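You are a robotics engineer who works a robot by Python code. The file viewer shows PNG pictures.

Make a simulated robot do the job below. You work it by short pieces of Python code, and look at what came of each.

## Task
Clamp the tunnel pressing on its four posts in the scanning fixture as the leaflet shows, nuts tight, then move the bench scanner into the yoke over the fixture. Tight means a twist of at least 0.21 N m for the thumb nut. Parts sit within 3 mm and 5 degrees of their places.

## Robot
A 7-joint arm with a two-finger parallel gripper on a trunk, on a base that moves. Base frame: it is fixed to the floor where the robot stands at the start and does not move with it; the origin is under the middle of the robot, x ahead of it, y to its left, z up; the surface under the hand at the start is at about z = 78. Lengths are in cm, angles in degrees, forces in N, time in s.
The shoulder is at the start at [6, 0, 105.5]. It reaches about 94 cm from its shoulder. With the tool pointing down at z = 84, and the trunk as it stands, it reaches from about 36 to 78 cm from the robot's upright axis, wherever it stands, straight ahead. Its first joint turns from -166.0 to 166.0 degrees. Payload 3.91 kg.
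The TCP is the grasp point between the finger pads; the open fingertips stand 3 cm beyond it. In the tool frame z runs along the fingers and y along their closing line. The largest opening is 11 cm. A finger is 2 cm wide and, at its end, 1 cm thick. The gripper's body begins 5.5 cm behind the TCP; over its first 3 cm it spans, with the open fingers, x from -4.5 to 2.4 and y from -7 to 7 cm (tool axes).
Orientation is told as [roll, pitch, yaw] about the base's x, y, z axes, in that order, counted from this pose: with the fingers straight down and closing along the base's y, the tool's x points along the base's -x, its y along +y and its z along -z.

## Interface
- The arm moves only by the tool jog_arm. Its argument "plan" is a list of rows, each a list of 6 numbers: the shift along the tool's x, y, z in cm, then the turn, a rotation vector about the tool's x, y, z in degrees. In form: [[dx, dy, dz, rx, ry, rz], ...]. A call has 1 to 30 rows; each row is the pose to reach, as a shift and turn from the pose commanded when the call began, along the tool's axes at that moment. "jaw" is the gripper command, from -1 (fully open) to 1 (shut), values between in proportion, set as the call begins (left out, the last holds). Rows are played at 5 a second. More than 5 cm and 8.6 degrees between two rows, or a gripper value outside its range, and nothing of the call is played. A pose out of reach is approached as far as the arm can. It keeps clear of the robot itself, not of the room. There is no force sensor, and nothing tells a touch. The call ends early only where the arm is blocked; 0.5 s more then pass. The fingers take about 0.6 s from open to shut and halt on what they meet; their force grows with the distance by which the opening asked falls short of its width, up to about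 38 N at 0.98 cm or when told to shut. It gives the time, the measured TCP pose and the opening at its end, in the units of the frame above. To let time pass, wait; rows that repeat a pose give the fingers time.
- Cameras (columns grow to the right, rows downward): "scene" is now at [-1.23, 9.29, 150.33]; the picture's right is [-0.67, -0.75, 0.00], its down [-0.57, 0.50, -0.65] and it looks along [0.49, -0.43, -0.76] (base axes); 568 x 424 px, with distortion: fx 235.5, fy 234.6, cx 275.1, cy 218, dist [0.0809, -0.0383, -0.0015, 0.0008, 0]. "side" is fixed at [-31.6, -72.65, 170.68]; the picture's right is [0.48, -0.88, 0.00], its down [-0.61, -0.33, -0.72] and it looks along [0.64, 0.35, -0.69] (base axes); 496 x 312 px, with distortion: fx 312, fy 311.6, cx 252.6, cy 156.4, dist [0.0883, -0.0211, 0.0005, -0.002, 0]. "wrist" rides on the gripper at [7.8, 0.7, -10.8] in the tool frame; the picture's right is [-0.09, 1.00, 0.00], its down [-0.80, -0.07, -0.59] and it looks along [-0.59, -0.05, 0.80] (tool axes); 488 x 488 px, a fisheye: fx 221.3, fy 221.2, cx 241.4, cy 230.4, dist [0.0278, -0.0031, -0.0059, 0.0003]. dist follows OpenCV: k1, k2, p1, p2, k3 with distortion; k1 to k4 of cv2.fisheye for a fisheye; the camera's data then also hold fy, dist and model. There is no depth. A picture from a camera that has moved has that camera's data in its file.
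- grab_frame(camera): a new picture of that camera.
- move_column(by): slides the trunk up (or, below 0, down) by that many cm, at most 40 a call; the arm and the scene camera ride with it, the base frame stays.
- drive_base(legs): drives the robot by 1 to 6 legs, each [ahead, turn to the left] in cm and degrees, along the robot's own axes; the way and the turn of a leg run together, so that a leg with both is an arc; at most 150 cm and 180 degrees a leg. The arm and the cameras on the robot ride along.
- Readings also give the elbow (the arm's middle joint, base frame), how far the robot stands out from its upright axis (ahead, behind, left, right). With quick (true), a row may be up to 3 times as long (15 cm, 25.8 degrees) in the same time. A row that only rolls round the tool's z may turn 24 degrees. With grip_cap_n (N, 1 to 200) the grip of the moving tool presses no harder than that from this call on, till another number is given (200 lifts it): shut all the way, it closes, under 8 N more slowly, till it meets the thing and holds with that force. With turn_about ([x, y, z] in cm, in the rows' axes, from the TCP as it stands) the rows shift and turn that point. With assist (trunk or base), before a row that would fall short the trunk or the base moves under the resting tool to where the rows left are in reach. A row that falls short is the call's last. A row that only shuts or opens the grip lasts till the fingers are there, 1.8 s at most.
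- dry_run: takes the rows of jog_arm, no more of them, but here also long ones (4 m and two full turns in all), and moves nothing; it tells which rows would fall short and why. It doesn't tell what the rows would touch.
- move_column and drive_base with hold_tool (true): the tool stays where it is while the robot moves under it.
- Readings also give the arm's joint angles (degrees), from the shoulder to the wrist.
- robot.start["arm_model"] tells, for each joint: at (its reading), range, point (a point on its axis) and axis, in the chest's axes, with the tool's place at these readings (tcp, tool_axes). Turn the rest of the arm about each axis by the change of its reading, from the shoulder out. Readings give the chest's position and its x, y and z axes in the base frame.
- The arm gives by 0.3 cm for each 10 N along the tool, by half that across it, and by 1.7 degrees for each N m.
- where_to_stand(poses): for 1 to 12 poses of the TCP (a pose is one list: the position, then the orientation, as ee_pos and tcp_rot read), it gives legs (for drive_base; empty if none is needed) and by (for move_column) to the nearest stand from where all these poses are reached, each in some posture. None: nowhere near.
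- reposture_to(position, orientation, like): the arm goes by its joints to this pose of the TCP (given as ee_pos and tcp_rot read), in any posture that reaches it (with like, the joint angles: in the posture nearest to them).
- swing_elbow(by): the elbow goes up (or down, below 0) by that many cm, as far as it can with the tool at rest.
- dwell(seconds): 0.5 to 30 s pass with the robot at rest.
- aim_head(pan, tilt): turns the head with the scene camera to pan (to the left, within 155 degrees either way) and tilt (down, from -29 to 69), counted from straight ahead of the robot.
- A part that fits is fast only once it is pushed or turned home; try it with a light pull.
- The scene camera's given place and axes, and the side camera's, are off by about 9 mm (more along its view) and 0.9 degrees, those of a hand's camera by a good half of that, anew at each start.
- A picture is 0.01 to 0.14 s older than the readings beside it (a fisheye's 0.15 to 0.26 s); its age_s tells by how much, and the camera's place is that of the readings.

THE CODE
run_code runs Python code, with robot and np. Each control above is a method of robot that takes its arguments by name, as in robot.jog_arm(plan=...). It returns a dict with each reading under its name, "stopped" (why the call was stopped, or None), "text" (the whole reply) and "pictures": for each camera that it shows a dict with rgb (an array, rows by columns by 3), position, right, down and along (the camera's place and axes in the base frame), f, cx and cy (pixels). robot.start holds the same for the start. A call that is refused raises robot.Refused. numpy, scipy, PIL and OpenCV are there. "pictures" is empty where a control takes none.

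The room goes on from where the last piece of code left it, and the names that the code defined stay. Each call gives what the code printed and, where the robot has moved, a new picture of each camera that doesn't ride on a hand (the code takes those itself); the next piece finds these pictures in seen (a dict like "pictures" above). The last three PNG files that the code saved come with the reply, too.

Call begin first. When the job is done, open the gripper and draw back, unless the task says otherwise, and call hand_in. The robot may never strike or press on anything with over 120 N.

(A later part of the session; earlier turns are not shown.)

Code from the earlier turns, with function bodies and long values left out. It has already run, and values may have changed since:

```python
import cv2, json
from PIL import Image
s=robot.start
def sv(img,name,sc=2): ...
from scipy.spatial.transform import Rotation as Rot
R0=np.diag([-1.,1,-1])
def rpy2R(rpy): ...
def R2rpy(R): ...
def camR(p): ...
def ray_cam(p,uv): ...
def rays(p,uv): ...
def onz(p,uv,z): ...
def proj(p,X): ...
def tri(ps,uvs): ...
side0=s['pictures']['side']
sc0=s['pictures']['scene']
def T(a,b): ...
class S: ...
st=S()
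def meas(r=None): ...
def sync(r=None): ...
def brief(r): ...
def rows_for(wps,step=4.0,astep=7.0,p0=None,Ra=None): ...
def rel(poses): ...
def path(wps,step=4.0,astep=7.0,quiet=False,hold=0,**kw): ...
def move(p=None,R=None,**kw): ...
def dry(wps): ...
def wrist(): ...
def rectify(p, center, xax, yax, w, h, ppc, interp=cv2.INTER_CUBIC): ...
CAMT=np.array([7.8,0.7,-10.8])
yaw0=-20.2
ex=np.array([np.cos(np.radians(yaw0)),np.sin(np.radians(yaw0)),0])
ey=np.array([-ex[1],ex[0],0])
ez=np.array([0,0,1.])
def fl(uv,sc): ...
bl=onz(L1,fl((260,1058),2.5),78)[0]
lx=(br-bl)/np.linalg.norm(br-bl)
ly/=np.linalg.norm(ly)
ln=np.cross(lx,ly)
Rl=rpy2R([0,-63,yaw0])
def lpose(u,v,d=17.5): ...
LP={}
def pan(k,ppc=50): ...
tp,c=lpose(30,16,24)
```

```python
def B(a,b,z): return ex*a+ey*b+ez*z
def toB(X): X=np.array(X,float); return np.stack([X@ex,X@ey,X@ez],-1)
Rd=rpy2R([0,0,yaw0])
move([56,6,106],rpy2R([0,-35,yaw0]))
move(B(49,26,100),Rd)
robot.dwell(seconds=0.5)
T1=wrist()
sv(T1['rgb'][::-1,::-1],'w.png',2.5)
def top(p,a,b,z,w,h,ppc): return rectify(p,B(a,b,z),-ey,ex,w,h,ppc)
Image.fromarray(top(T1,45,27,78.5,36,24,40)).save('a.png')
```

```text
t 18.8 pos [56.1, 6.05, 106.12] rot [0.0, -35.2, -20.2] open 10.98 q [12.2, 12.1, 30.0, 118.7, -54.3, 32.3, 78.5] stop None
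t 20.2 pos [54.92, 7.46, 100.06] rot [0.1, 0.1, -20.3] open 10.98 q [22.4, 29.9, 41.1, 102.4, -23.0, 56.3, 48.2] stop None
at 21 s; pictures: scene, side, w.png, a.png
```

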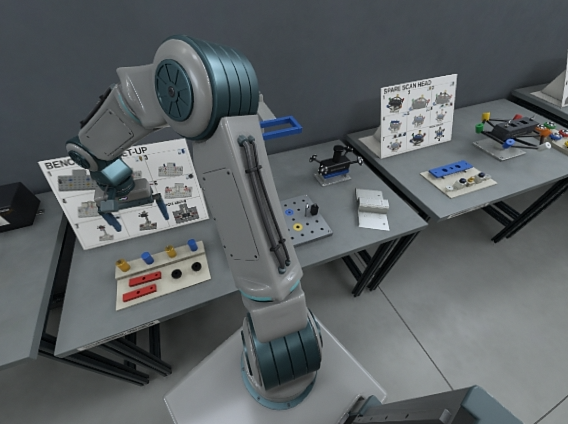

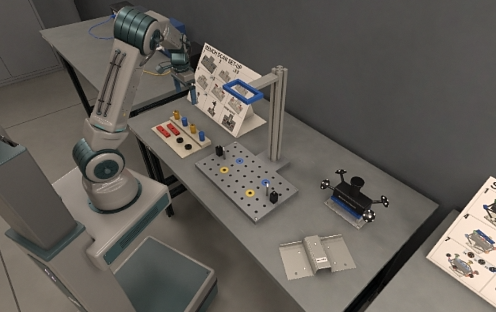

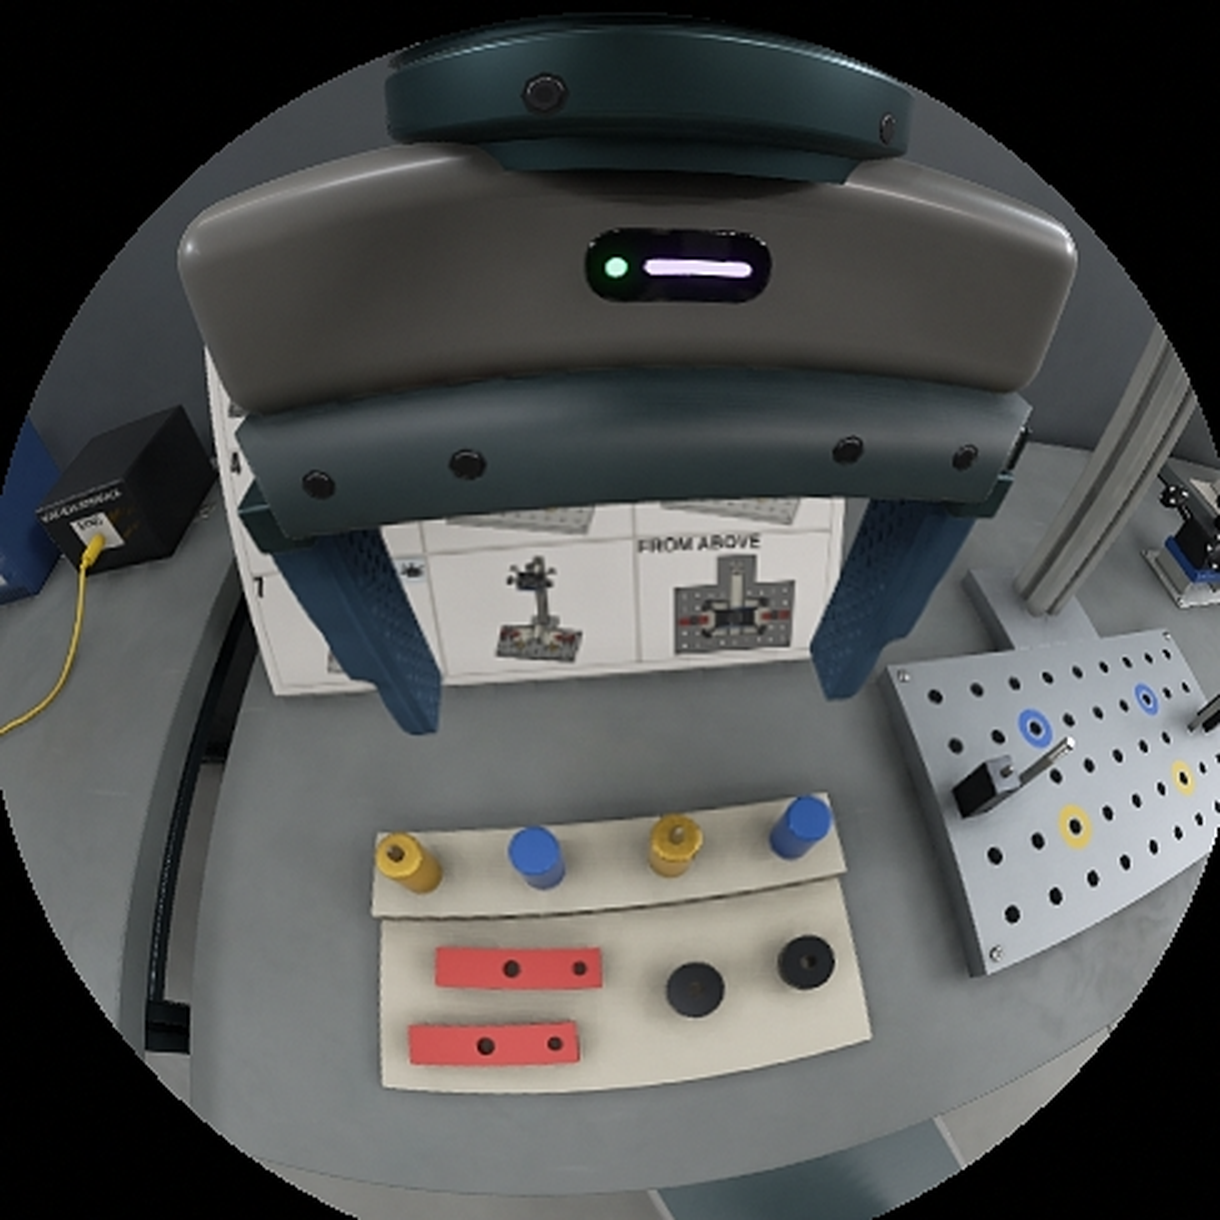

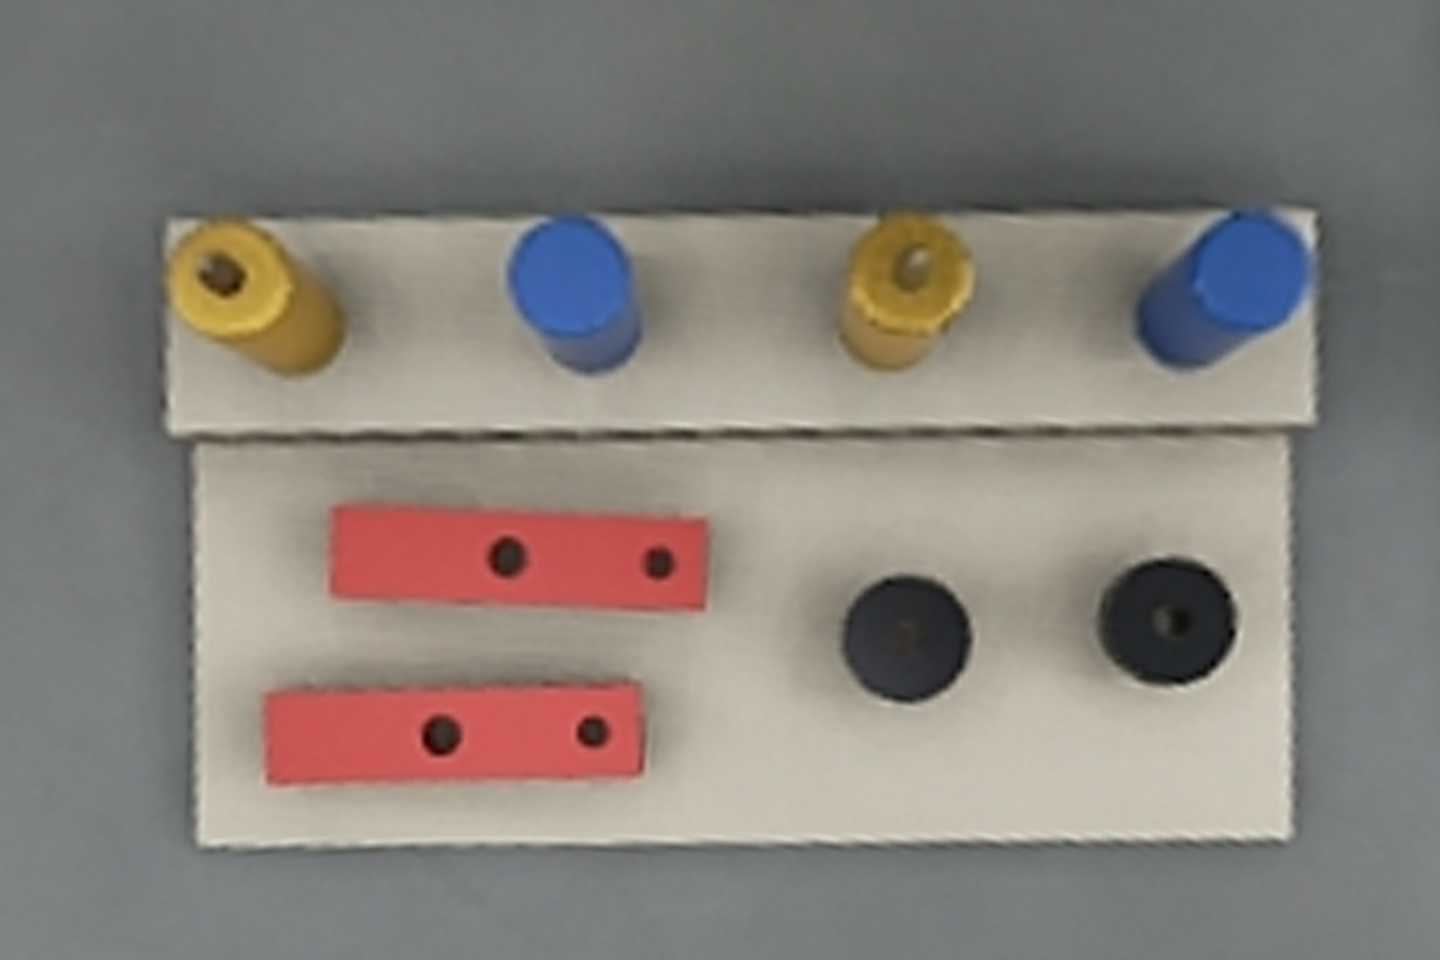

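```python
am=s['arm_model']
def fk(q,chest=None):
    chest=np.array(st.last['chest position']) if chest is None else np.array(chest)
    Rm=np.eye(3);t=np.zeros(3);pts=[];axs=[]
    for i in range(7):
        P=Rm@np.array(am['point'][i])+t; A=Rm@np.array(am['axis'][i]);A/=np.linalg.norm(A)
        pts.append(P);axs.append(A)
        Ri=Rot.from_rotvec(A*np.radians(q[i]-am['at'][i])).as_matrix()
        Rm=Ri@Rm; t=Ri@(t-P)+P
    tcp=Rm@np.array(am['tcp'])+t
    Ca=np.array(st.last['chest axes']).T
    return np.array(pts)@Ca.T+chest, Ca@tcp+chest, Ca@Rm@np.array(am['tool_axes']).T, np.array(axs)@Ca.T
print(fk(st.last['joint angles'])[:3], st.last['ee_pos'], st.last['elbow'])
for z in (80,84,88):
    print(z, onz(sc0,np.array([[492,1192],[720,975],[957,955],[1158,1190]])/3,z)[:,:2].ravel(), onz(side0,np.array([[500,560],[228,505],[300,790]])/3,z)[:,:2].ravel())
sc1=seen['scene']
print(st.last['text'])
# yoke corners, scene + side
sv(sc1['rgb'][80:160,230:320],'a.png',10)
sv(side0['rgb'][55:115,210:300],'b.png',10)
```

```text
(array([[  5.92,   0.07,  89.54],
       [  5.92,   0.07, 105.54],
       [ 11.17,  -2.09, 115.42],
       [ 26.65,  -5.79, 137.06],
       [ 37.29,  -1.81, 133.77],
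       [ 54.8 ,   7.5 , 120.61],
       [ 54.81,   7.52, 113.61]]), array([ 54.81,   7.57, 100.11]), array([[-0.94,  0.35,  0.  ],
       [ 0.35,  0.94,  0.  ],
       [ 0.  ,  0.  , -1.  ]])) [54.92, 7.46, 100.06] [26.78, -6.0, 137.14]
80 [ 19.85  25.13  20.82   2.81   7.32 -15.07 -14.37 -13.52] [ 21.74  -6.52  12.67  30.73 -11.45  -9.08]
84 [ 18.65  24.23  19.57   3.18   6.83 -13.68 -13.62 -12.22] [ 19.38  -9.43  10.72  26.17 -12.34 -11.88]
88 [ 17.45  23.33  18.31   3.54   6.34 -12.3  -12.87 -10.92] [ 17.03 -12.35   8.76  21.61 -13.23 -14.69]
clock: 20.2
ee_pos: [54.92, 7.46, 100.06]
tcp_rot: [0.1, 0.1, -20.3]
opening: 10.98
joint angles: [22.4, 29.9, 41.1, 102.4, -23.0, 56.3, 48.2]
elbow: [26.78, -6.0, 137.14]
joints allow a turn about the tool's z of: [190.0, -250.0]
trunk travel left (down, up): [-50.0, 11.0]
robot x, y, heading: [-0.12, 0.11, 0.0]
stands out: [60.6, 25.0, 25.8, 25.8]
chest position: [-0.08, 0.08, 105.53]
chest axes: [[1.0, 0.0, 0.0001], [0.0, 1.0, -0.0001], [-0.0001, 0.0001, 1.0]]
head pan, tilt: [-41.7, 49.3]
at 21 s; pictures: a.png, b.png
```

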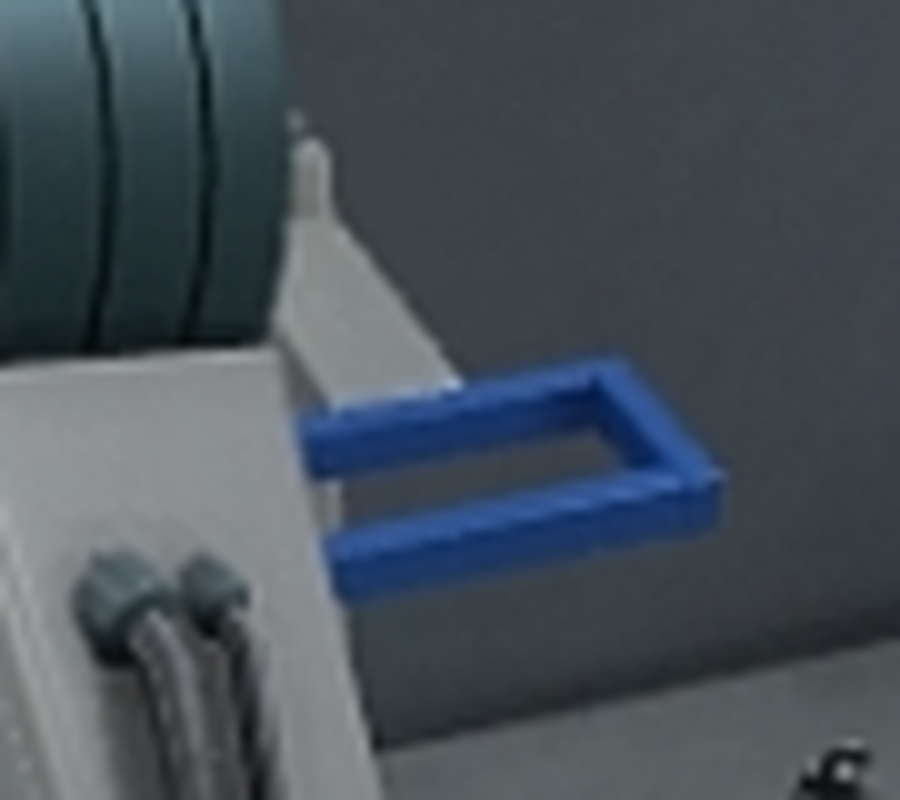

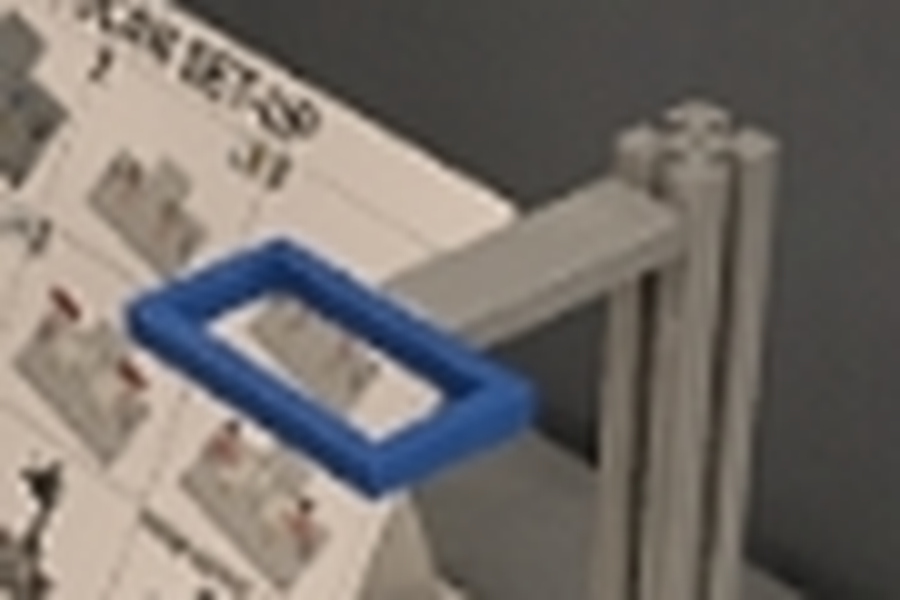

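```python
for a,b in [((301.7,127),(246.8,100.5)),((291.5,115.3),(262.7,93))]:
    X,e=tri([sc1,side0],[np.array(a),np.array(b)]); print(X,toB(X),e)
r=robot.move_column(by=-22,hold_tool=True); print(r['text']); st.last=r
```

```text
[ 36.64 -33.71 119.2 ] [ 46.02 -18.99 119.2 ] [1.7460403364274981, 1.4632399926908688]
[ 42.61 -35.93 119.21] [ 52.39 -19.   119.21] [1.9774214523809681, 1.6748886238278213]
clock: 24.5
ee_pos: [54.88, 7.52, 100.12]
tcp_rot: [0.2, 0.0, -20.3]
opening: 10.98
joint angles: [24.2, 20.9, 46.4, 77.2, -14.8, 88.0, 41.0]
elbow: [21.97, -4.16, 118.23]
trunk travel left (down, up): [-28.0, 33.0]
robot x, y, heading: [-0.12, 0.11, 0.0]
stands out: [59.9, 25.0, 25.8, 25.8]
chest position: [0.08, -0.03, 83.47]
chest axes: [[1.0, 0.0, 0.0], [0.0, 1.0, 0.0], [0.0, 0.0, 1.0]]
head pan, tilt: [-41.7, 49.3]
at 24 s; pictures: scene, side
```

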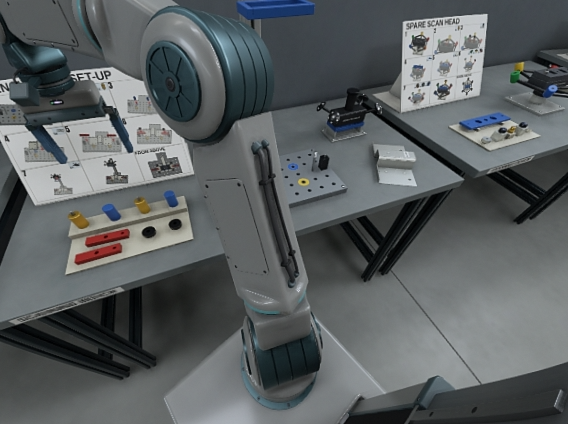

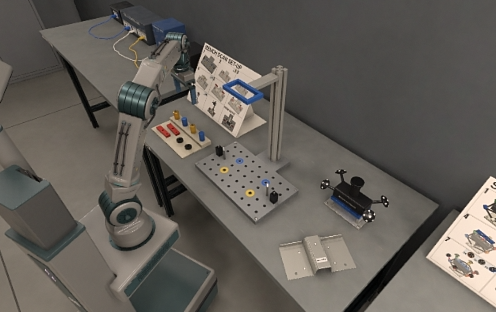

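```python
r=robot.move_column(by=-10,hold_tool=True); brief(r); st.last=r; print(r['elbow'],r['chest position'])
sync(); st.R=st.R
def clear(r=None):
    r=r or st.last
    P,t,Rr,A=fk(r['joint angles'],r['chest position'])
    boxes=[(np.array([45.6,-19.4,117.5]),np.array([52.6,-7.3,119.4])),(np.array([52,-15.3,117.5]),np.array([64,-11.4,119.4])),(np.array([62.8,-15.6,78]),np.array([67.4,-11.2,121.5]))]
    out=[]
    for (a,b) in [(P[3],P[4]),(P[4],P[5]),(P[5],t)]:
        Q=toB(a+(b-a)*np.linspace(0,1,30)[:,None])
        out.append(min(np.linalg.norm(Q-np.clip(Q,lo,hi),axis=1).min() for lo,hi in boxes))
    return np.round(out,1)
move(B(44,10,93),Rd); print(clear(),st.last['elbow'])
robot.dwell(seconds=0.5)
F1=wrist()
sv(F1['rgb'][::-1,::-1],'w.png',2.5)
rr=robot.grab_frame(camera='side'); sv(rr['pictures']['side']['rgb'][20:240,80:330],'a.png',5)
```

```text
t 26.7 pos [54.86, 7.46, 100.08] rot [0.2, 0.1, -20.3] open 10.98 q [17.9, 24.4, 46.6, 55.1, -18.2, 106.6, 41.0] stop None
[23.86, -2.84, 107.15] [-0.04, 0.04, 73.52]
t 28.2 pos [44.92, -5.72, 93.0] rot [-0.1, 0.0, -20.3] open 10.98 q [47.0, 0.8, 39.2, 92.1, -0.6, 87.3, 12.5] stop None
[27.8 17.8 18. ] [10.4, -0.93, 111.3]
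at 29 s; pictures: scene, side, w.png, a.png
```

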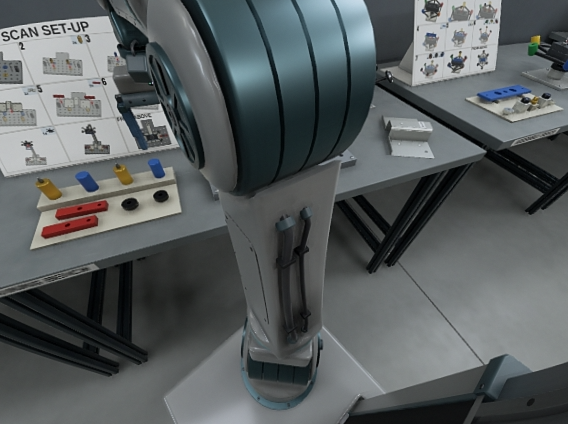

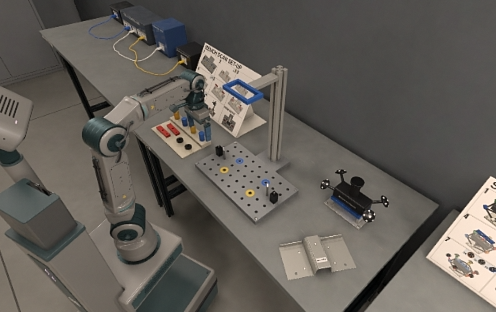

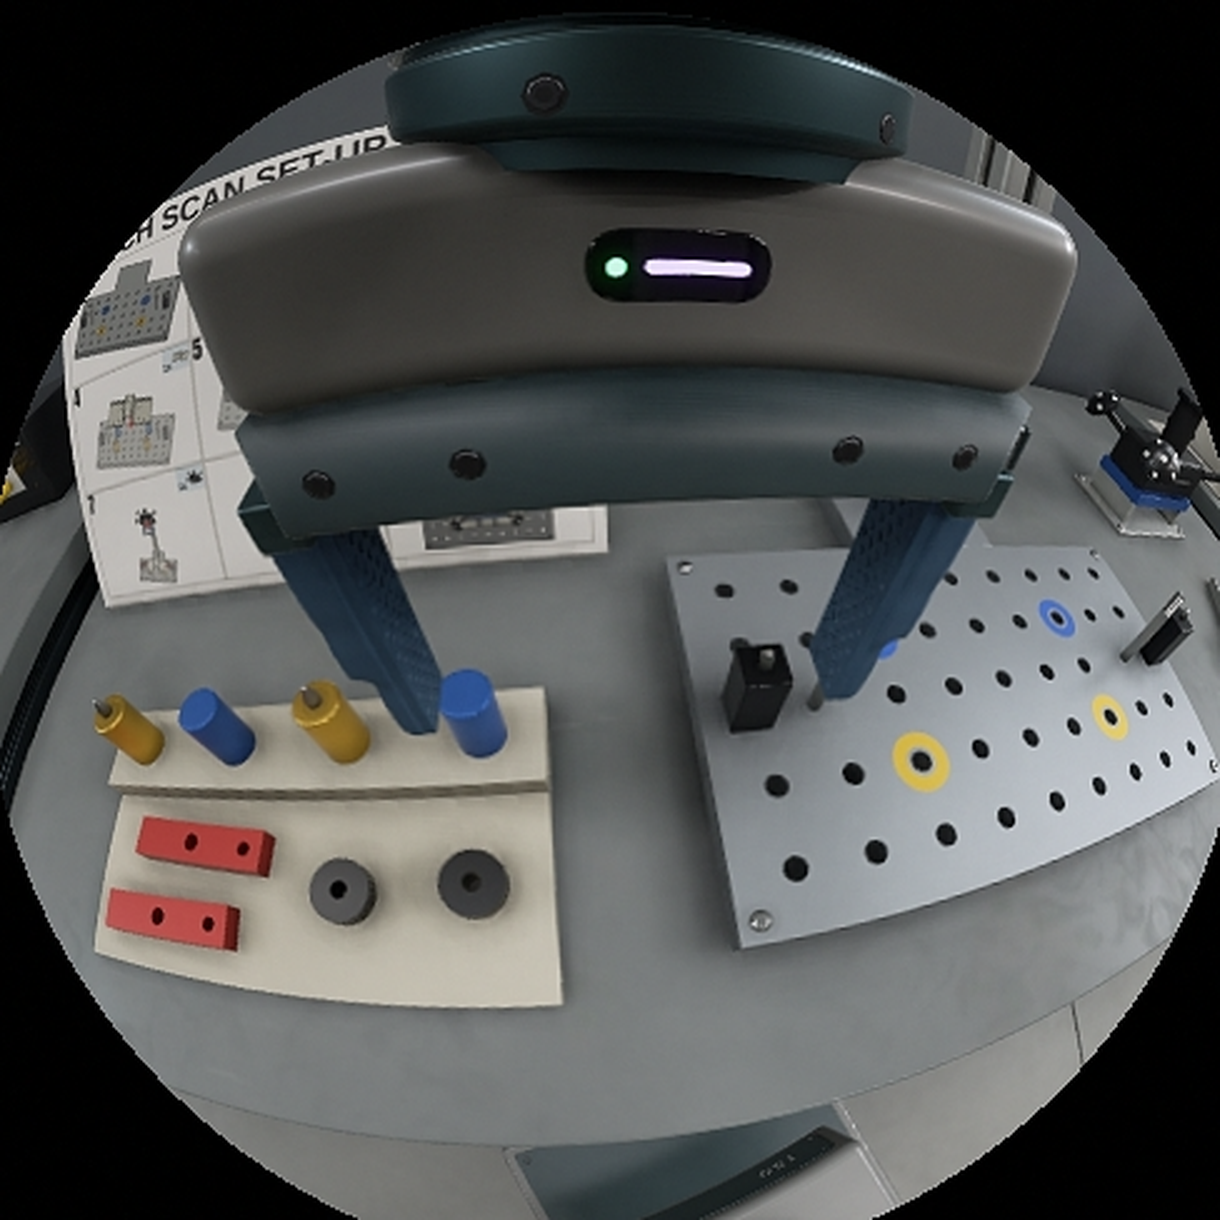

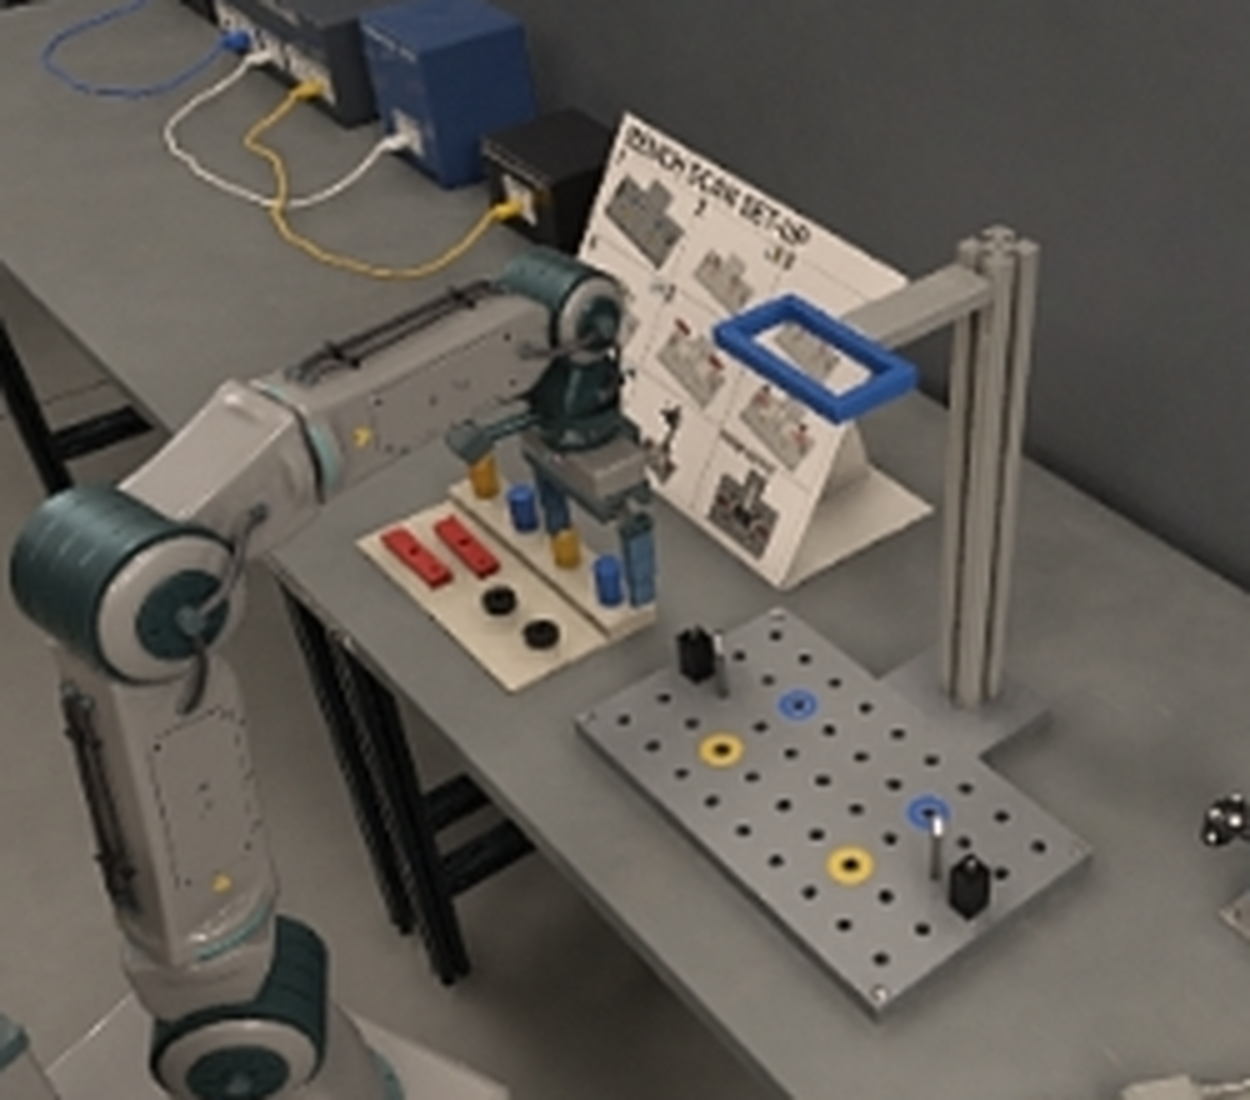

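```python
def RB(yaw=0,pitch=0,roll=0):
    # tilt in the bench frame (pitch about ey, roll about ex), then own spin 'yaw'
    return Rot.from_euler('z',yaw0,degrees=True).as_matrix()@Rot.from_euler('xy',[roll,pitch],degrees=True).as_matrix()@Rot.from_euler('z',yaw,degrees=True).as_matrix()@R0
CAL=[]
def view(p,R,lst=CAL,**kw):
    r=move(p,R,quiet=True,**kw)
    if r['stopped']: raise RuntimeError('stopped')
    st.last=robot.dwell(seconds=0.6)
    w=wrist(); w['cp'],w['cR']=st.p.copy(),st.R.copy(); w['q']=st.last['joint angles']; lst.append(w)
    e=w['tp']-st.p; er=np.degrees(Rot.from_matrix(w['tR']@st.R.T).as_rotvec())
    print(toB(w['tp']),'err',e,er,'clear',clear(),'q',w['q'],st.last['chest position'])
    return w
move(B(38,8,91),Rd)
view(B(38,-4,91),Rd)
view(B(38,-13.4,90),Rd)
view(B(44,-13.4,88),Rd)
rr=robot.grab_frame(camera='side'); sv(rr['pictures']['side']['rgb'][20:240,80:330],'a.png',5)
sv(CAL[-1]['rgb'][::-1,::-1],'w.png',2.5)
```

```text
t 29.5 pos [38.57, -5.71, 91.02] rot [-0.1, 0.0, -20.3] open 10.98 q [49.2, -11.0, 33.0, 105.3, 5.9, 84.0, 3.0] stop None
[38.08 -4.01 91.  ] err [ 0.07 -0.03  0.  ] [-0.15  0.16 -0.1 ] clear [31.9 10.1 10.1] q [53.9, -9.5, 19.7, 105.2, 3.0, 83.8, -14.4] [-0.05, 0.03, 73.52]
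[ 38.   -13.38  90.13] err [0.   0.02 0.13] [-0.15  0.16 -0.1 ] clear [29.3 10.2 10.2] q [57.9, -4.7, 11.3, 102.5, 0.7, 82.1, -26.4] [-0.05, 0.03, 73.52]
[ 44.06 -13.5   88.05] err [ 0.02 -0.11  0.05] [-0.15  0.16  0.  ] clear [24.  9.  9.] q [54.7, 4.0, 13.6, 96.5, -1.2, 79.6, -20.7] [-0.05, 0.03, 73.52]
at 34 s; pictures: scene, side, a.png, w.png
```

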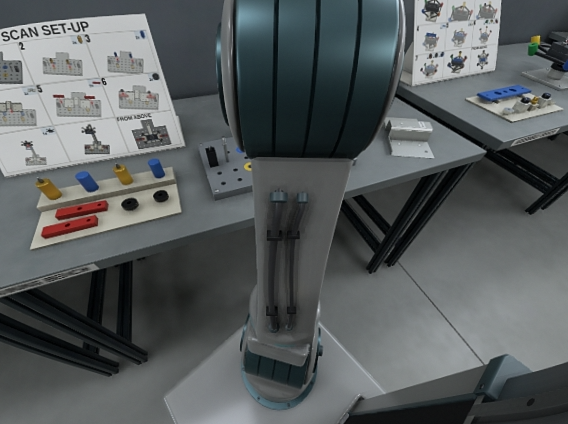

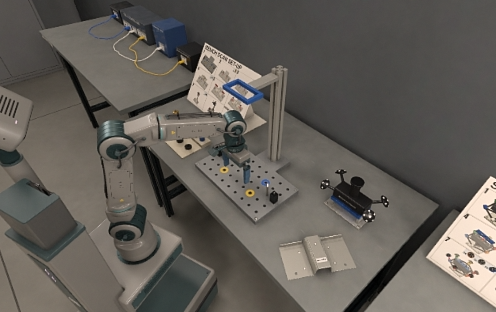

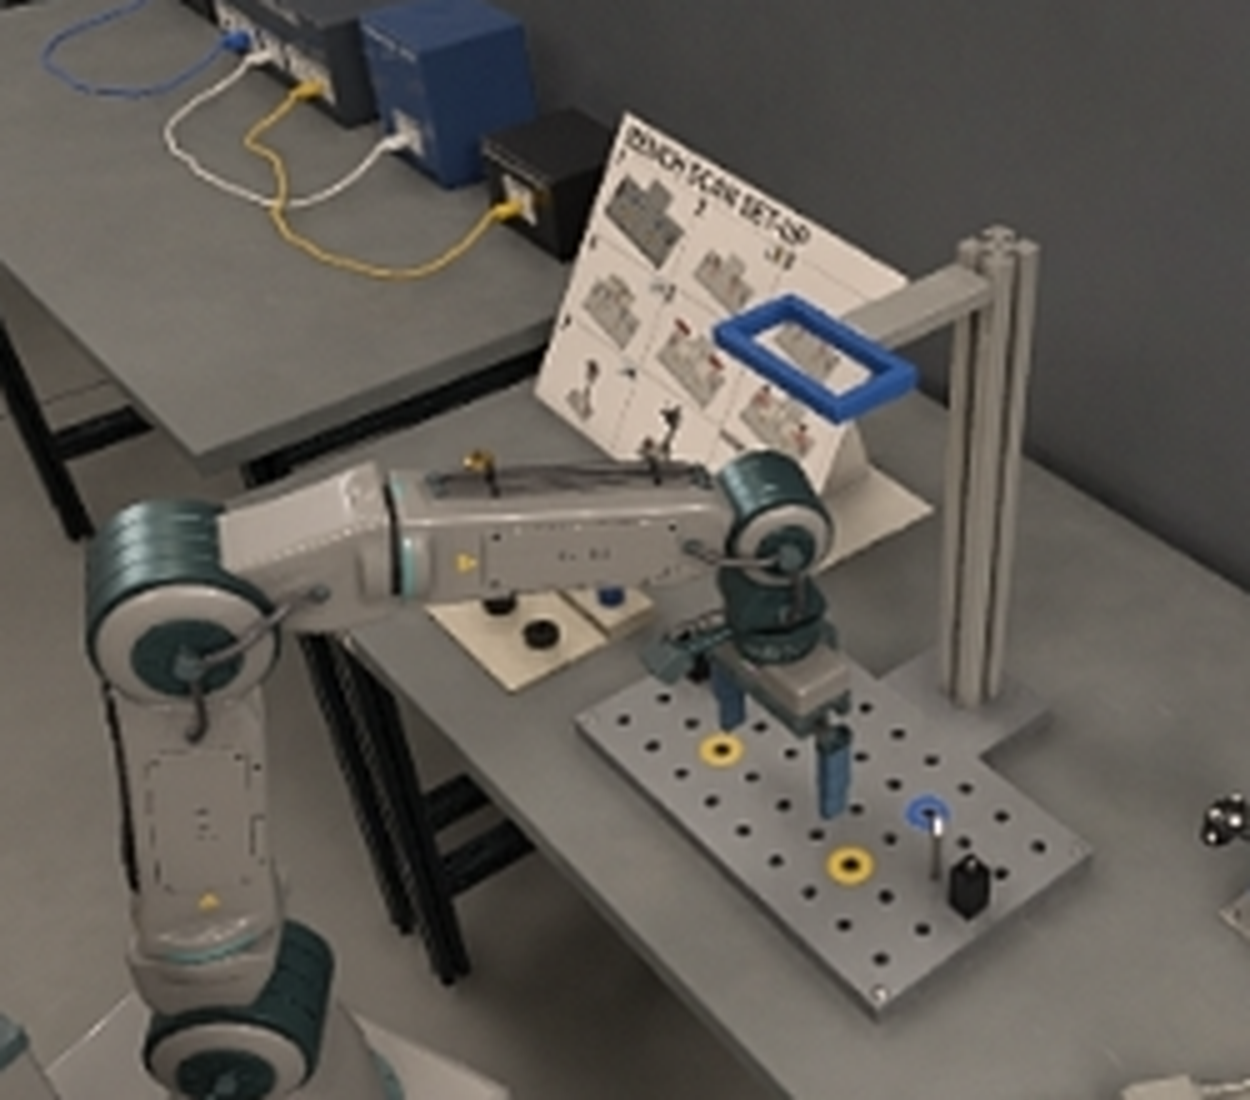

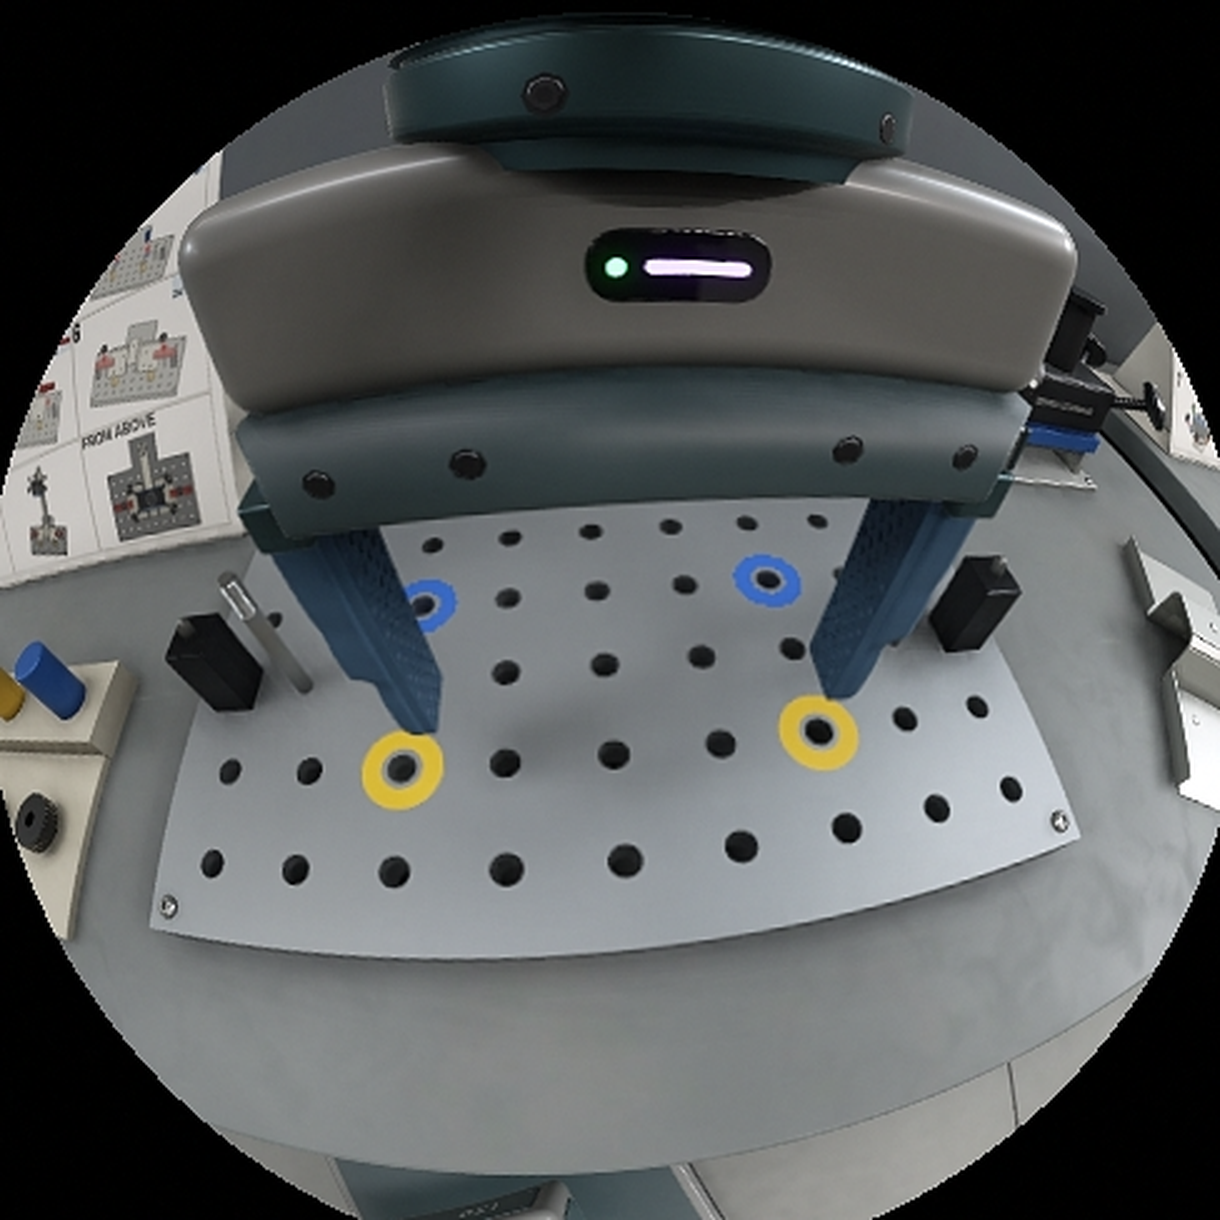

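```python
view(B(51,-13.4,88),Rd)
view(B(49,-13.4,85),Rd)
view(B(49,-13.4,88),RB(45))
view(B(49,-13.4,88),RB(90))
view(B(47,-13.4,88),RB(135))
view(B(49,-13.4,88),RB(20))
view(B(49,-13.4,88),RB(-45))
view(B(49,-13.4,88),RB(-90))
view(B(47,-13.4,88),RB(-135))
view(B(49,-13.4,88),RB(-20))
view(B(51,-13.4,88),RB(0,-22))
view(B(44,-13.4,87),RB(0,15))
view(B(47,-11,88),RB(0,0,20))
view(B(47,-16,88),RB(0,0,-20))
view(B(45,-13.4,88),Rd)
```

```text
[ 51.03 -13.45  88.11] err [ 0.01 -0.05  0.11] [-0.15  0.16  0.  ] clear [18.4  8.1  8.9] q [54.8, 14.6, 20.2, 83.7, -5.2, 82.7, -14.2] [-0.05, 0.03, 73.5]
[ 49.13 -13.39  85.1 ] err [ 0.13 -0.03  0.1 ] [-0.06  0.13  0.  ] clear [19.9 10.7 11.8] q [56.0, 12.0, 19.5, 91.8, -4.3, 76.9, -15.6] [-0.05, 0.03, 73.5]
[ 49.12 -13.43  88.16] err [ 0.1  -0.06  0.16] [-0.17  0.14  0.2 ] clear [20.   8.3  8.9] q [59.2, 11.8, 23.4, 87.6, -4.8, 81.6, -60.5] [-0.05, 0.03, 73.5]
[ 49.16 -13.39  88.15] err [ 0.15 -0.04  0.15] [-0.19  0.07  0.2 ] clear [20.1  8.2  8.8] q [62.3, 12.1, 27.4, 87.5, -5.7, 81.7, -104.6] [-0.05, 0.03, 73.5]
[ 47.11 -13.47  88.17] err [ 0.08 -0.11  0.17] [-0.27 -0.13  0.1 ] clear [21.9  8.5  8.9] q [70.5, 9.4, 34.4, 91.5, -5.4, 80.6, -150.5] [-0.05, 0.03, 73.55]
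[ 48.99 -13.46  88.16] err [-0.03 -0.05  0.16] [-0.2  0.   0.2] clear [20.   8.2  8.8] q [56.1, 11.4, 19.6, 87.7, -4.1, 81.3, -36.2] [-0.05, 0.03, 73.55]
[ 49.   -13.48  88.16] err [-0.03 -0.07  0.16] [-0.13  0.05 -0.  ] clear [19.9  8.2  8.8] q [52.1, 11.2, 14.7, 87.6, -3.0, 81.4, 28.0] [-0.05, 0.03, 73.48]
[ 49.04 -13.44  88.14] err [ 0.02 -0.05  0.14] [-0.12  0.26  0.2 ] clear [19.7  8.2  8.9] q [47.2, 11.2, 8.9, 87.4, -2.0, 81.6, 72.0] [-0.05, 0.03, 73.48]
[ 47.13 -13.44  88.08] err [ 0.11 -0.09  0.08] [-0.53  0.2  -0.1 ] clear [21.3  8.5  8.9] q [43.5, 8.1, 3.4, 91.3, -0.9, 80.5, 115.3] [-0.05, 0.03, 73.48]
[ 49.16 -13.3   88.24] err [0.18 0.04 0.24] [-0.06 -0.08  0.1 ] clear [19.8  8.2  8.8] q [52.5, 11.3, 15.3, 87.6, -3.0, 81.4, 3.1] [-0.05, 0.03, 73.56]
[ 51.11 -13.17  88.07] err [0.18 0.18 0.07] [-0.4   0.25 -0.29] clear [24.5 10.6 10.6] q [57.0, 3.2, 15.6, 99.9, 7.8, 56.6, -24.4] [-0.05, 0.03, 73.56]
[ 44.1  -13.46  87.18] err [ 0.07 -0.09  0.18] [-0.16 -0.15  0.13] clear [19.7  9.5 10.5] q [55.6, 12.1, 19.1, 89.5, -8.1, 93.3, -15.7] [-0.05, 0.03, 73.54]
[ 47.16 -10.96  88.09] err [ 0.17 -0.02  0.09] [-0.13 -0.06  0.3 ] clear [21.   9.6 10. ] q [61.7, 11.6, 18.8, 89.4, 14.6, 87.6, -24.8] [-0.05, 0.03, 73.54]
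[ 47.31 -16.08  88.2 ] err [ 0.27 -0.19  0.2 ] [-0.09  0.03  0.2 ] clear [22.1  9.6 10.1] q [51.3, 6.6, 18.0, 95.6, -22.4, 74.5, -8.1] [-0.05, 0.03, 73.54]
[ 45.14 -13.3   88.09] err [0.16 0.04 0.09] [-0.33 -0.31  0.3 ] clear [23.3  8.8  8.8] q [56.3, 5.2, 16.0, 95.0, -1.5, 79.5, -20.1] [-0.05, 0.03, 73.54]
at 71 s; pictures: scene, side
```

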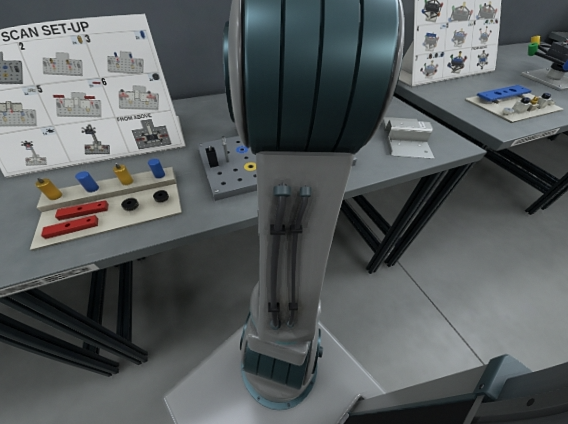

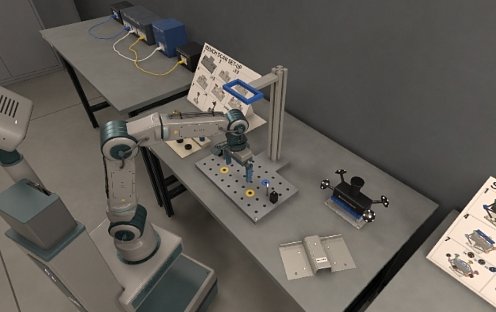

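```python
from scipy.optimize import least_squares
from scipy import ndimage as ndi
def fixpts(fx,ij):
    ij=np.atleast_2d(ij).astype(float)
    Rf=Rot.from_euler('z',fx[3],degrees=True).as_matrix()@Rot.from_euler('xy',fx[4:6],degrees=True).as_matrix()
    return np.c_[ij*fx[6],np.zeros(len(ij))]@Rf.T+fx[:3]
def corr(p,d,e=None):
    q=dict(p); Rc=camR(p); U,_,V=np.linalg.svd(Rc); Rc=U@V
    pos=np.array(p['position'])+Rc@d[:3]; Rc=Rc@Rot.from_rotvec(np.radians(d[3:6])).as_matrix()
    if e is not None:
        Re=Rot.from_rotvec(np.radians(e[3:])).as_matrix(); pos=p['tp']+Re@(pos-p['tp'])+e[:3]; Rc=Re@Rc
    q['position']=pos;q['right'],q['down'],q['along']=Rc.T
    if len(d)>6: q['f']=p['f']*(1+d[6]);q['fy']=p['fy']*(1+d[6]);q['cx']=p['cx']+d[7];q['cy']=p['cy']+d[8]
    return q
GR=[(i,j) for i in range(-2,3) for j in range(-4,5) if not(i==0 and abs(j)>=3)]
def find_hole(p,X,win=3.0,ppc=30,rr=(0.42,0.68),maxoff=1.0):
    uv=proj(p,X)[0]
    if np.hypot(uv[0]-p['cx'],uv[1]-p['cy'])>235 or uv.min()<8 or uv.max()>480: return None
    im=rectify(p,X,-ey,ex,win,win,ppc,cv2.INTER_LINEAR).astype(float).mean(2)
    bg=np.percentile(im,65); lo=im.min()
    if bg<90 or lo>0.5*bg: return None
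    th=(bg+np.percentile(im,3))/2
    lab,n=ndi.label(im<th); best=None
    for k in range(1,n+1):
        m=ndi.binary_fill_holes(lab==k)
        if m[0].any() or m[-1].any() or m[:,0].any() or m[:,-1].any(): continue
        yy,xx=np.nonzero(m); rad=np.sqrt(len(xx)/np.pi)/ppc
        if not rr[0]<rad<rr[1]: continue
        ev=np.linalg.eigvalsh(np.cov(xx,yy))
        if ev[1]/ev[0]>1.35: continue
        off=np.array([xx.mean()-im.shape[1]/2,yy.mean()-im.shape[0]/2])/ppc
        if np.hypot(*off)>maxoff: continue
        Xn=X-ey*off[0]-ex*off[1]; best=(proj(p,Xn)[0],Xn,rad)
    return best
fx=np.array([41.3,-29.6,79.3,yaw0,0,0,4.0]); dcam=np.zeros(9)
VS=[F1]+CAL
def detect(VS,dcam,fx,E=None):
    obs=[]
    for vi,p in enumerate(VS):
        q=corr(p,dcam,None if E is None else E[vi]); I=[];U=[];Rr=[]
        for ij in GR:
            h=find_hole(q,fixpts(fx,ij)[0])
            if h is not None: I.append(ij);U.append(h[0]);Rr.append(h[2])
        obs.append((np.array(I),np.array(U),np.array(Rr)))
    return obs
def solve(VS,obs,dcam,fx,sp=0.05,sr=0.1,intr=True):
    n=len(VS)
    def res(x):
        d=x[:9];f=x[9:16];E=x[16:].reshape(n,6);out=[]
        for p,o,e in zip(VS,obs,E):
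            if len(o[0]): out.append(((proj(corr(p,d,e),fixpts(f,o[0]))-o[1])/0.2).ravel())
        out.append((E/np.array([sp]*3+[sr]*3)).ravel())
        out.append(d[6:]/(np.array([0.01,2,2]) if intr else np.array([1e-5,1e-3,1e-3])))
        return np.concatenate(out)
    r=least_squares(res,np.r_[dcam,fx,np.zeros(6*n)],loss='soft_l1',x_scale='jac')
    return r.x[:9],r.x[9:16],r.x[16:].reshape(n,6),r
obs=detect(VS,dcam,fx); print([len(o[0]) for o in obs])
dcam,fx,E,r_=solve(VS,obs,dcam,fx)
obs=detect(VS,dcam,fx,E); print([len(o[0]) for o in obs], np.median(np.concatenate([o[2] for o in obs])))
dcam,fx,E,r_=solve(VS,obs,dcam,fx)
np.set_printoptions(precision=3)
print(dcam,fx);print(E)
print([round(float(np.sqrt(np.mean((proj(corr(p,dcam,e),fixpts(fx,o[0]))-o[1])**2))),2) for p,o,e in zip(VS,obs,E)])
cov=np.linalg.inv(r_.jac.T@r_.jac); print(np.sqrt(np.diag(cov))[:16])
```

```text
[12, 19, 17, 22, 30, 24, 8, 1, 0, 24, 24, 5, 1, 31, 21, 19, 32, 19, 23]
[35, 25, 24, 32, 37, 34, 32, 33, 35, 36, 33, 31, 35, 37, 35, 20, 32, 36, 32] 0.5732072383282814
[ 0.464 -0.585  0.023 -0.245  0.198  0.218  0.002  0.175  0.595] [ 41.061 -28.666  79.979 -19.838   0.009   0.005   3.996]
[[ 0.039 -0.047 -0.018  0.032  0.043  0.018]
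 [-0.055  0.045  0.073 -0.009  0.008  0.006]
 [-0.026  0.01  -0.013 -0.074 -0.01   0.067]
 [ 0.089 -0.012 -0.055  0.024  0.033 -0.047]
 [-0.014  0.039 -0.017 -0.019  0.018  0.13 ]
 [ 0.045  0.031  0.003 -0.053 -0.066 -0.037]
 [-0.114 -0.06  -0.027  0.037  0.008  0.067]
 [ 0.024  0.04   0.008 -0.01   0.068  0.009]
 [ 0.013 -0.037  0.055  0.013 -0.016 -0.032]
 [-0.021 -0.003  0.042  0.006  0.062 -0.016]
 [ 0.039 -0.05  -0.04   0.02  -0.081  0.001]
 [-0.025  0.02  -0.079  0.038  0.003 -0.044]
 [-0.015  0.043  0.017  0.009 -0.003 -0.069]
 [ 0.059 -0.047 -0.009  0.024 -0.032  0.056]
 [-0.05   0.003  0.081  0.046 -0.102  0.006]
 [ 0.008  0.039  0.054 -0.076  0.04   0.014]
 [ 0.014  0.004  0.044 -0.019 -0.013 -0.037]
 [ 0.009 -0.019 -0.071 -0.062 -0.006  0.076]
 [-0.04  -0.018 -0.021  0.01   0.014 -0.061]]
[0.06, 0.07, 0.07, 0.08, 0.07, 0.09, 0.09, 0.08, 0.06, 0.08, 0.07, 0.08, 0.08, 0.08, 0.1, 0.06, 0.07, 0.09, 0.08]
[0.029 0.058 0.075 0.054 0.094 0.094 0.001 0.267 0.187 0.019 0.021 0.099 0.113 0.036 0.04  0.011]
at 71 s; pictures: none, as the robot has not moved
```

```python
def solve2(VS,obs,dcam,fx):
    n=len(VS)
    def res(x):
        d=x[:9];f=np.r_[x[9:13],0,0,4.0];E=x[13:].reshape(n,6);out=[]
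        for p,o,e in zip(VS,obs,E):
            if len(o[0]): out.append(((proj(corr(p,d,e),fixpts(f,o[0]))-o[1])/0.08).ravel())
        out.append((E/np.array([.045]*3+[.055]*3)).ravel())
        out.append(d[6:]/np.array([0.005,1,1]))
        return np.concatenate(out)
    r=least_squares(res,np.r_[dcam,fx[:4],np.zeros(6*n)],loss='soft_l1',x_scale='jac')
    return r.x[:9],np.r_[r.x[9:13],0,0,4.0],r.x[13:].reshape(n,6),r
dcam,fx,E,r_=solve2(VS,obs,dcam,fx); print(dcam,fx); print(np.sqrt(np.diag(np.linalg.inv(r_.jac.T@r_.jac)))[:13])
yaw0=fx[3]; ex=np.array([np.cos(np.radians(yaw0)),np.sin(np.radians(yaw0)),0]); ey=np.array([-ex[1],ex[0],0])
O=np.array([fx[0],fx[1],0]); ZP=fx[2]
def Fp(a,b,z): return O+ex*a+ey*b+ez*z
def toF(X): return toB(np.array(X,float)-O)
print('origin in B',toB(O))
Rd=RB(0)
MT=np.mean([p['tR'].T@(corr(p,dcam)['position']-p['tp']) for p in VS],0)
MR=Rot.from_matrix([p['tR'].T@camR(corr(p,dcam)) for p in VS]).mean().as_matrix()
print(MT,MR)
def tool_of(q):
    Rt=camR(q)@MR.T; return q['position']-Rt@MT,Rt
VC=[corr(p,dcam,e) for p,e in zip(VS,E)]
def refine(w,verbose=True):
    q=corr(w,dcam); e=np.zeros(6)
    I=[];U=[]
    for ij in GR:
        h=find_hole(q,fixpts(fx,ij)[0],rr=(0.5,0.64),maxoff=0.35)
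        if h is not None: I.append(ij);U.append(h[0])
    if len(I)>=3:
        X=fixpts(fx,np.array(I));U=np.array(U)
        f=lambda e: np.r_[((proj(corr(w,dcam,e),X)-U)/0.1).ravel(),e/np.array([.045]*3+[.055]*3)]
        r=least_squares(f,e,loss='cauchy'); e=r.x
        rms=np.sqrt(np.mean(f(e)[:-6]**2))*0.1
    else: rms=-1
    q=corr(w,dcam,e); q['tp'],q['tR']=tool_of(q); q['n']=len(I); q['cp']=st.p.copy(); q['cR']=st.R.copy()
    if verbose: print('holes',len(I),'rms %.2f'%rms,'tool',toF(q['tp']),'err vs cmd',toB(q['tp']-st.p),toB(np.degrees(Rot.from_matrix(q['tR']@st.R.T).as_rotvec())))
    return q
def look(wait=0.5,verbose=True):
    if wait: st.last=robot.dwell(seconds=wait)
    return refine(wrist(),verbose)
def top(p,a,b,z,w,h,ppc): return rectify(p,Fp(a,b,z),-ey,ex,w,h,ppc)
def persp(p,X,w,h,ppc,up=ez):
    # pinhole view toward X, scale ppc px/cm at X; returns image and a function px->raw uv
    X=np.array(X,float); d=X-p['position']; d/=np.linalg.norm(d)
    r=np.cross(d,up); r/=np.linalg.norm(r); u=np.cross(r,d)
    im=rectify(p,X,r,u,w,h,ppc); H,W=im.shape[:2]
    f=lambda x,y: proj(p,X+r*(x-W/2)/ppc-u*(y-H/2)/ppc)[0]
    def g(P):
        P=np.atleast_2d(P)-p['position']; L=np.linalg.norm(X-p['position']); Q=P*(L/(P@d))[:,None]+p['position']-X
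        return np.stack([W/2+Q@r*ppc,H/2-Q@u*ppc],1)
    return im,f,g
ims=[]
for vi in (0,3,4,5,7,10,17): ims.append(persp(VC[vi],Fp(0,14.5,83.5),9,10,40)[0])
ims.append(persp(VC[16],Fp(0,14.5,83.5),9,10,40)[0])
Image.fromarray(np.vstack([np.hstack(ims[:4]),np.hstack(ims[4:])])).save('a.png')
ims=[]
for vi in (0,2,4,5,6,7,11,17): ims.append(persp(VC[vi],Fp(0,-14.5,83.5),9,10,40)[0])
Image.fromarray(np.vstack([np.hstack(ims[:4]),np.hstack(ims[4:])])).save('b.png')
```

```text
[ 0.472 -0.593  0.018 -0.245  0.165  0.254  0.002  0.172  0.567] [ 41.062 -28.67   79.964 -19.883   0.      0.      4.   ]
[0.024 0.05  0.066 0.026 0.066 0.073 0.    0.134 0.092 0.017 0.02  0.081 0.092]
origin in B [ 48.365 -12.996   0.   ]
[  8.234   1.274 -10.426] [[-0.09  -0.798 -0.596]
 [ 0.996 -0.075 -0.05 ]
 [-0.005 -0.598  0.801]]
at 71 s; pictures: a.png, b.png
```

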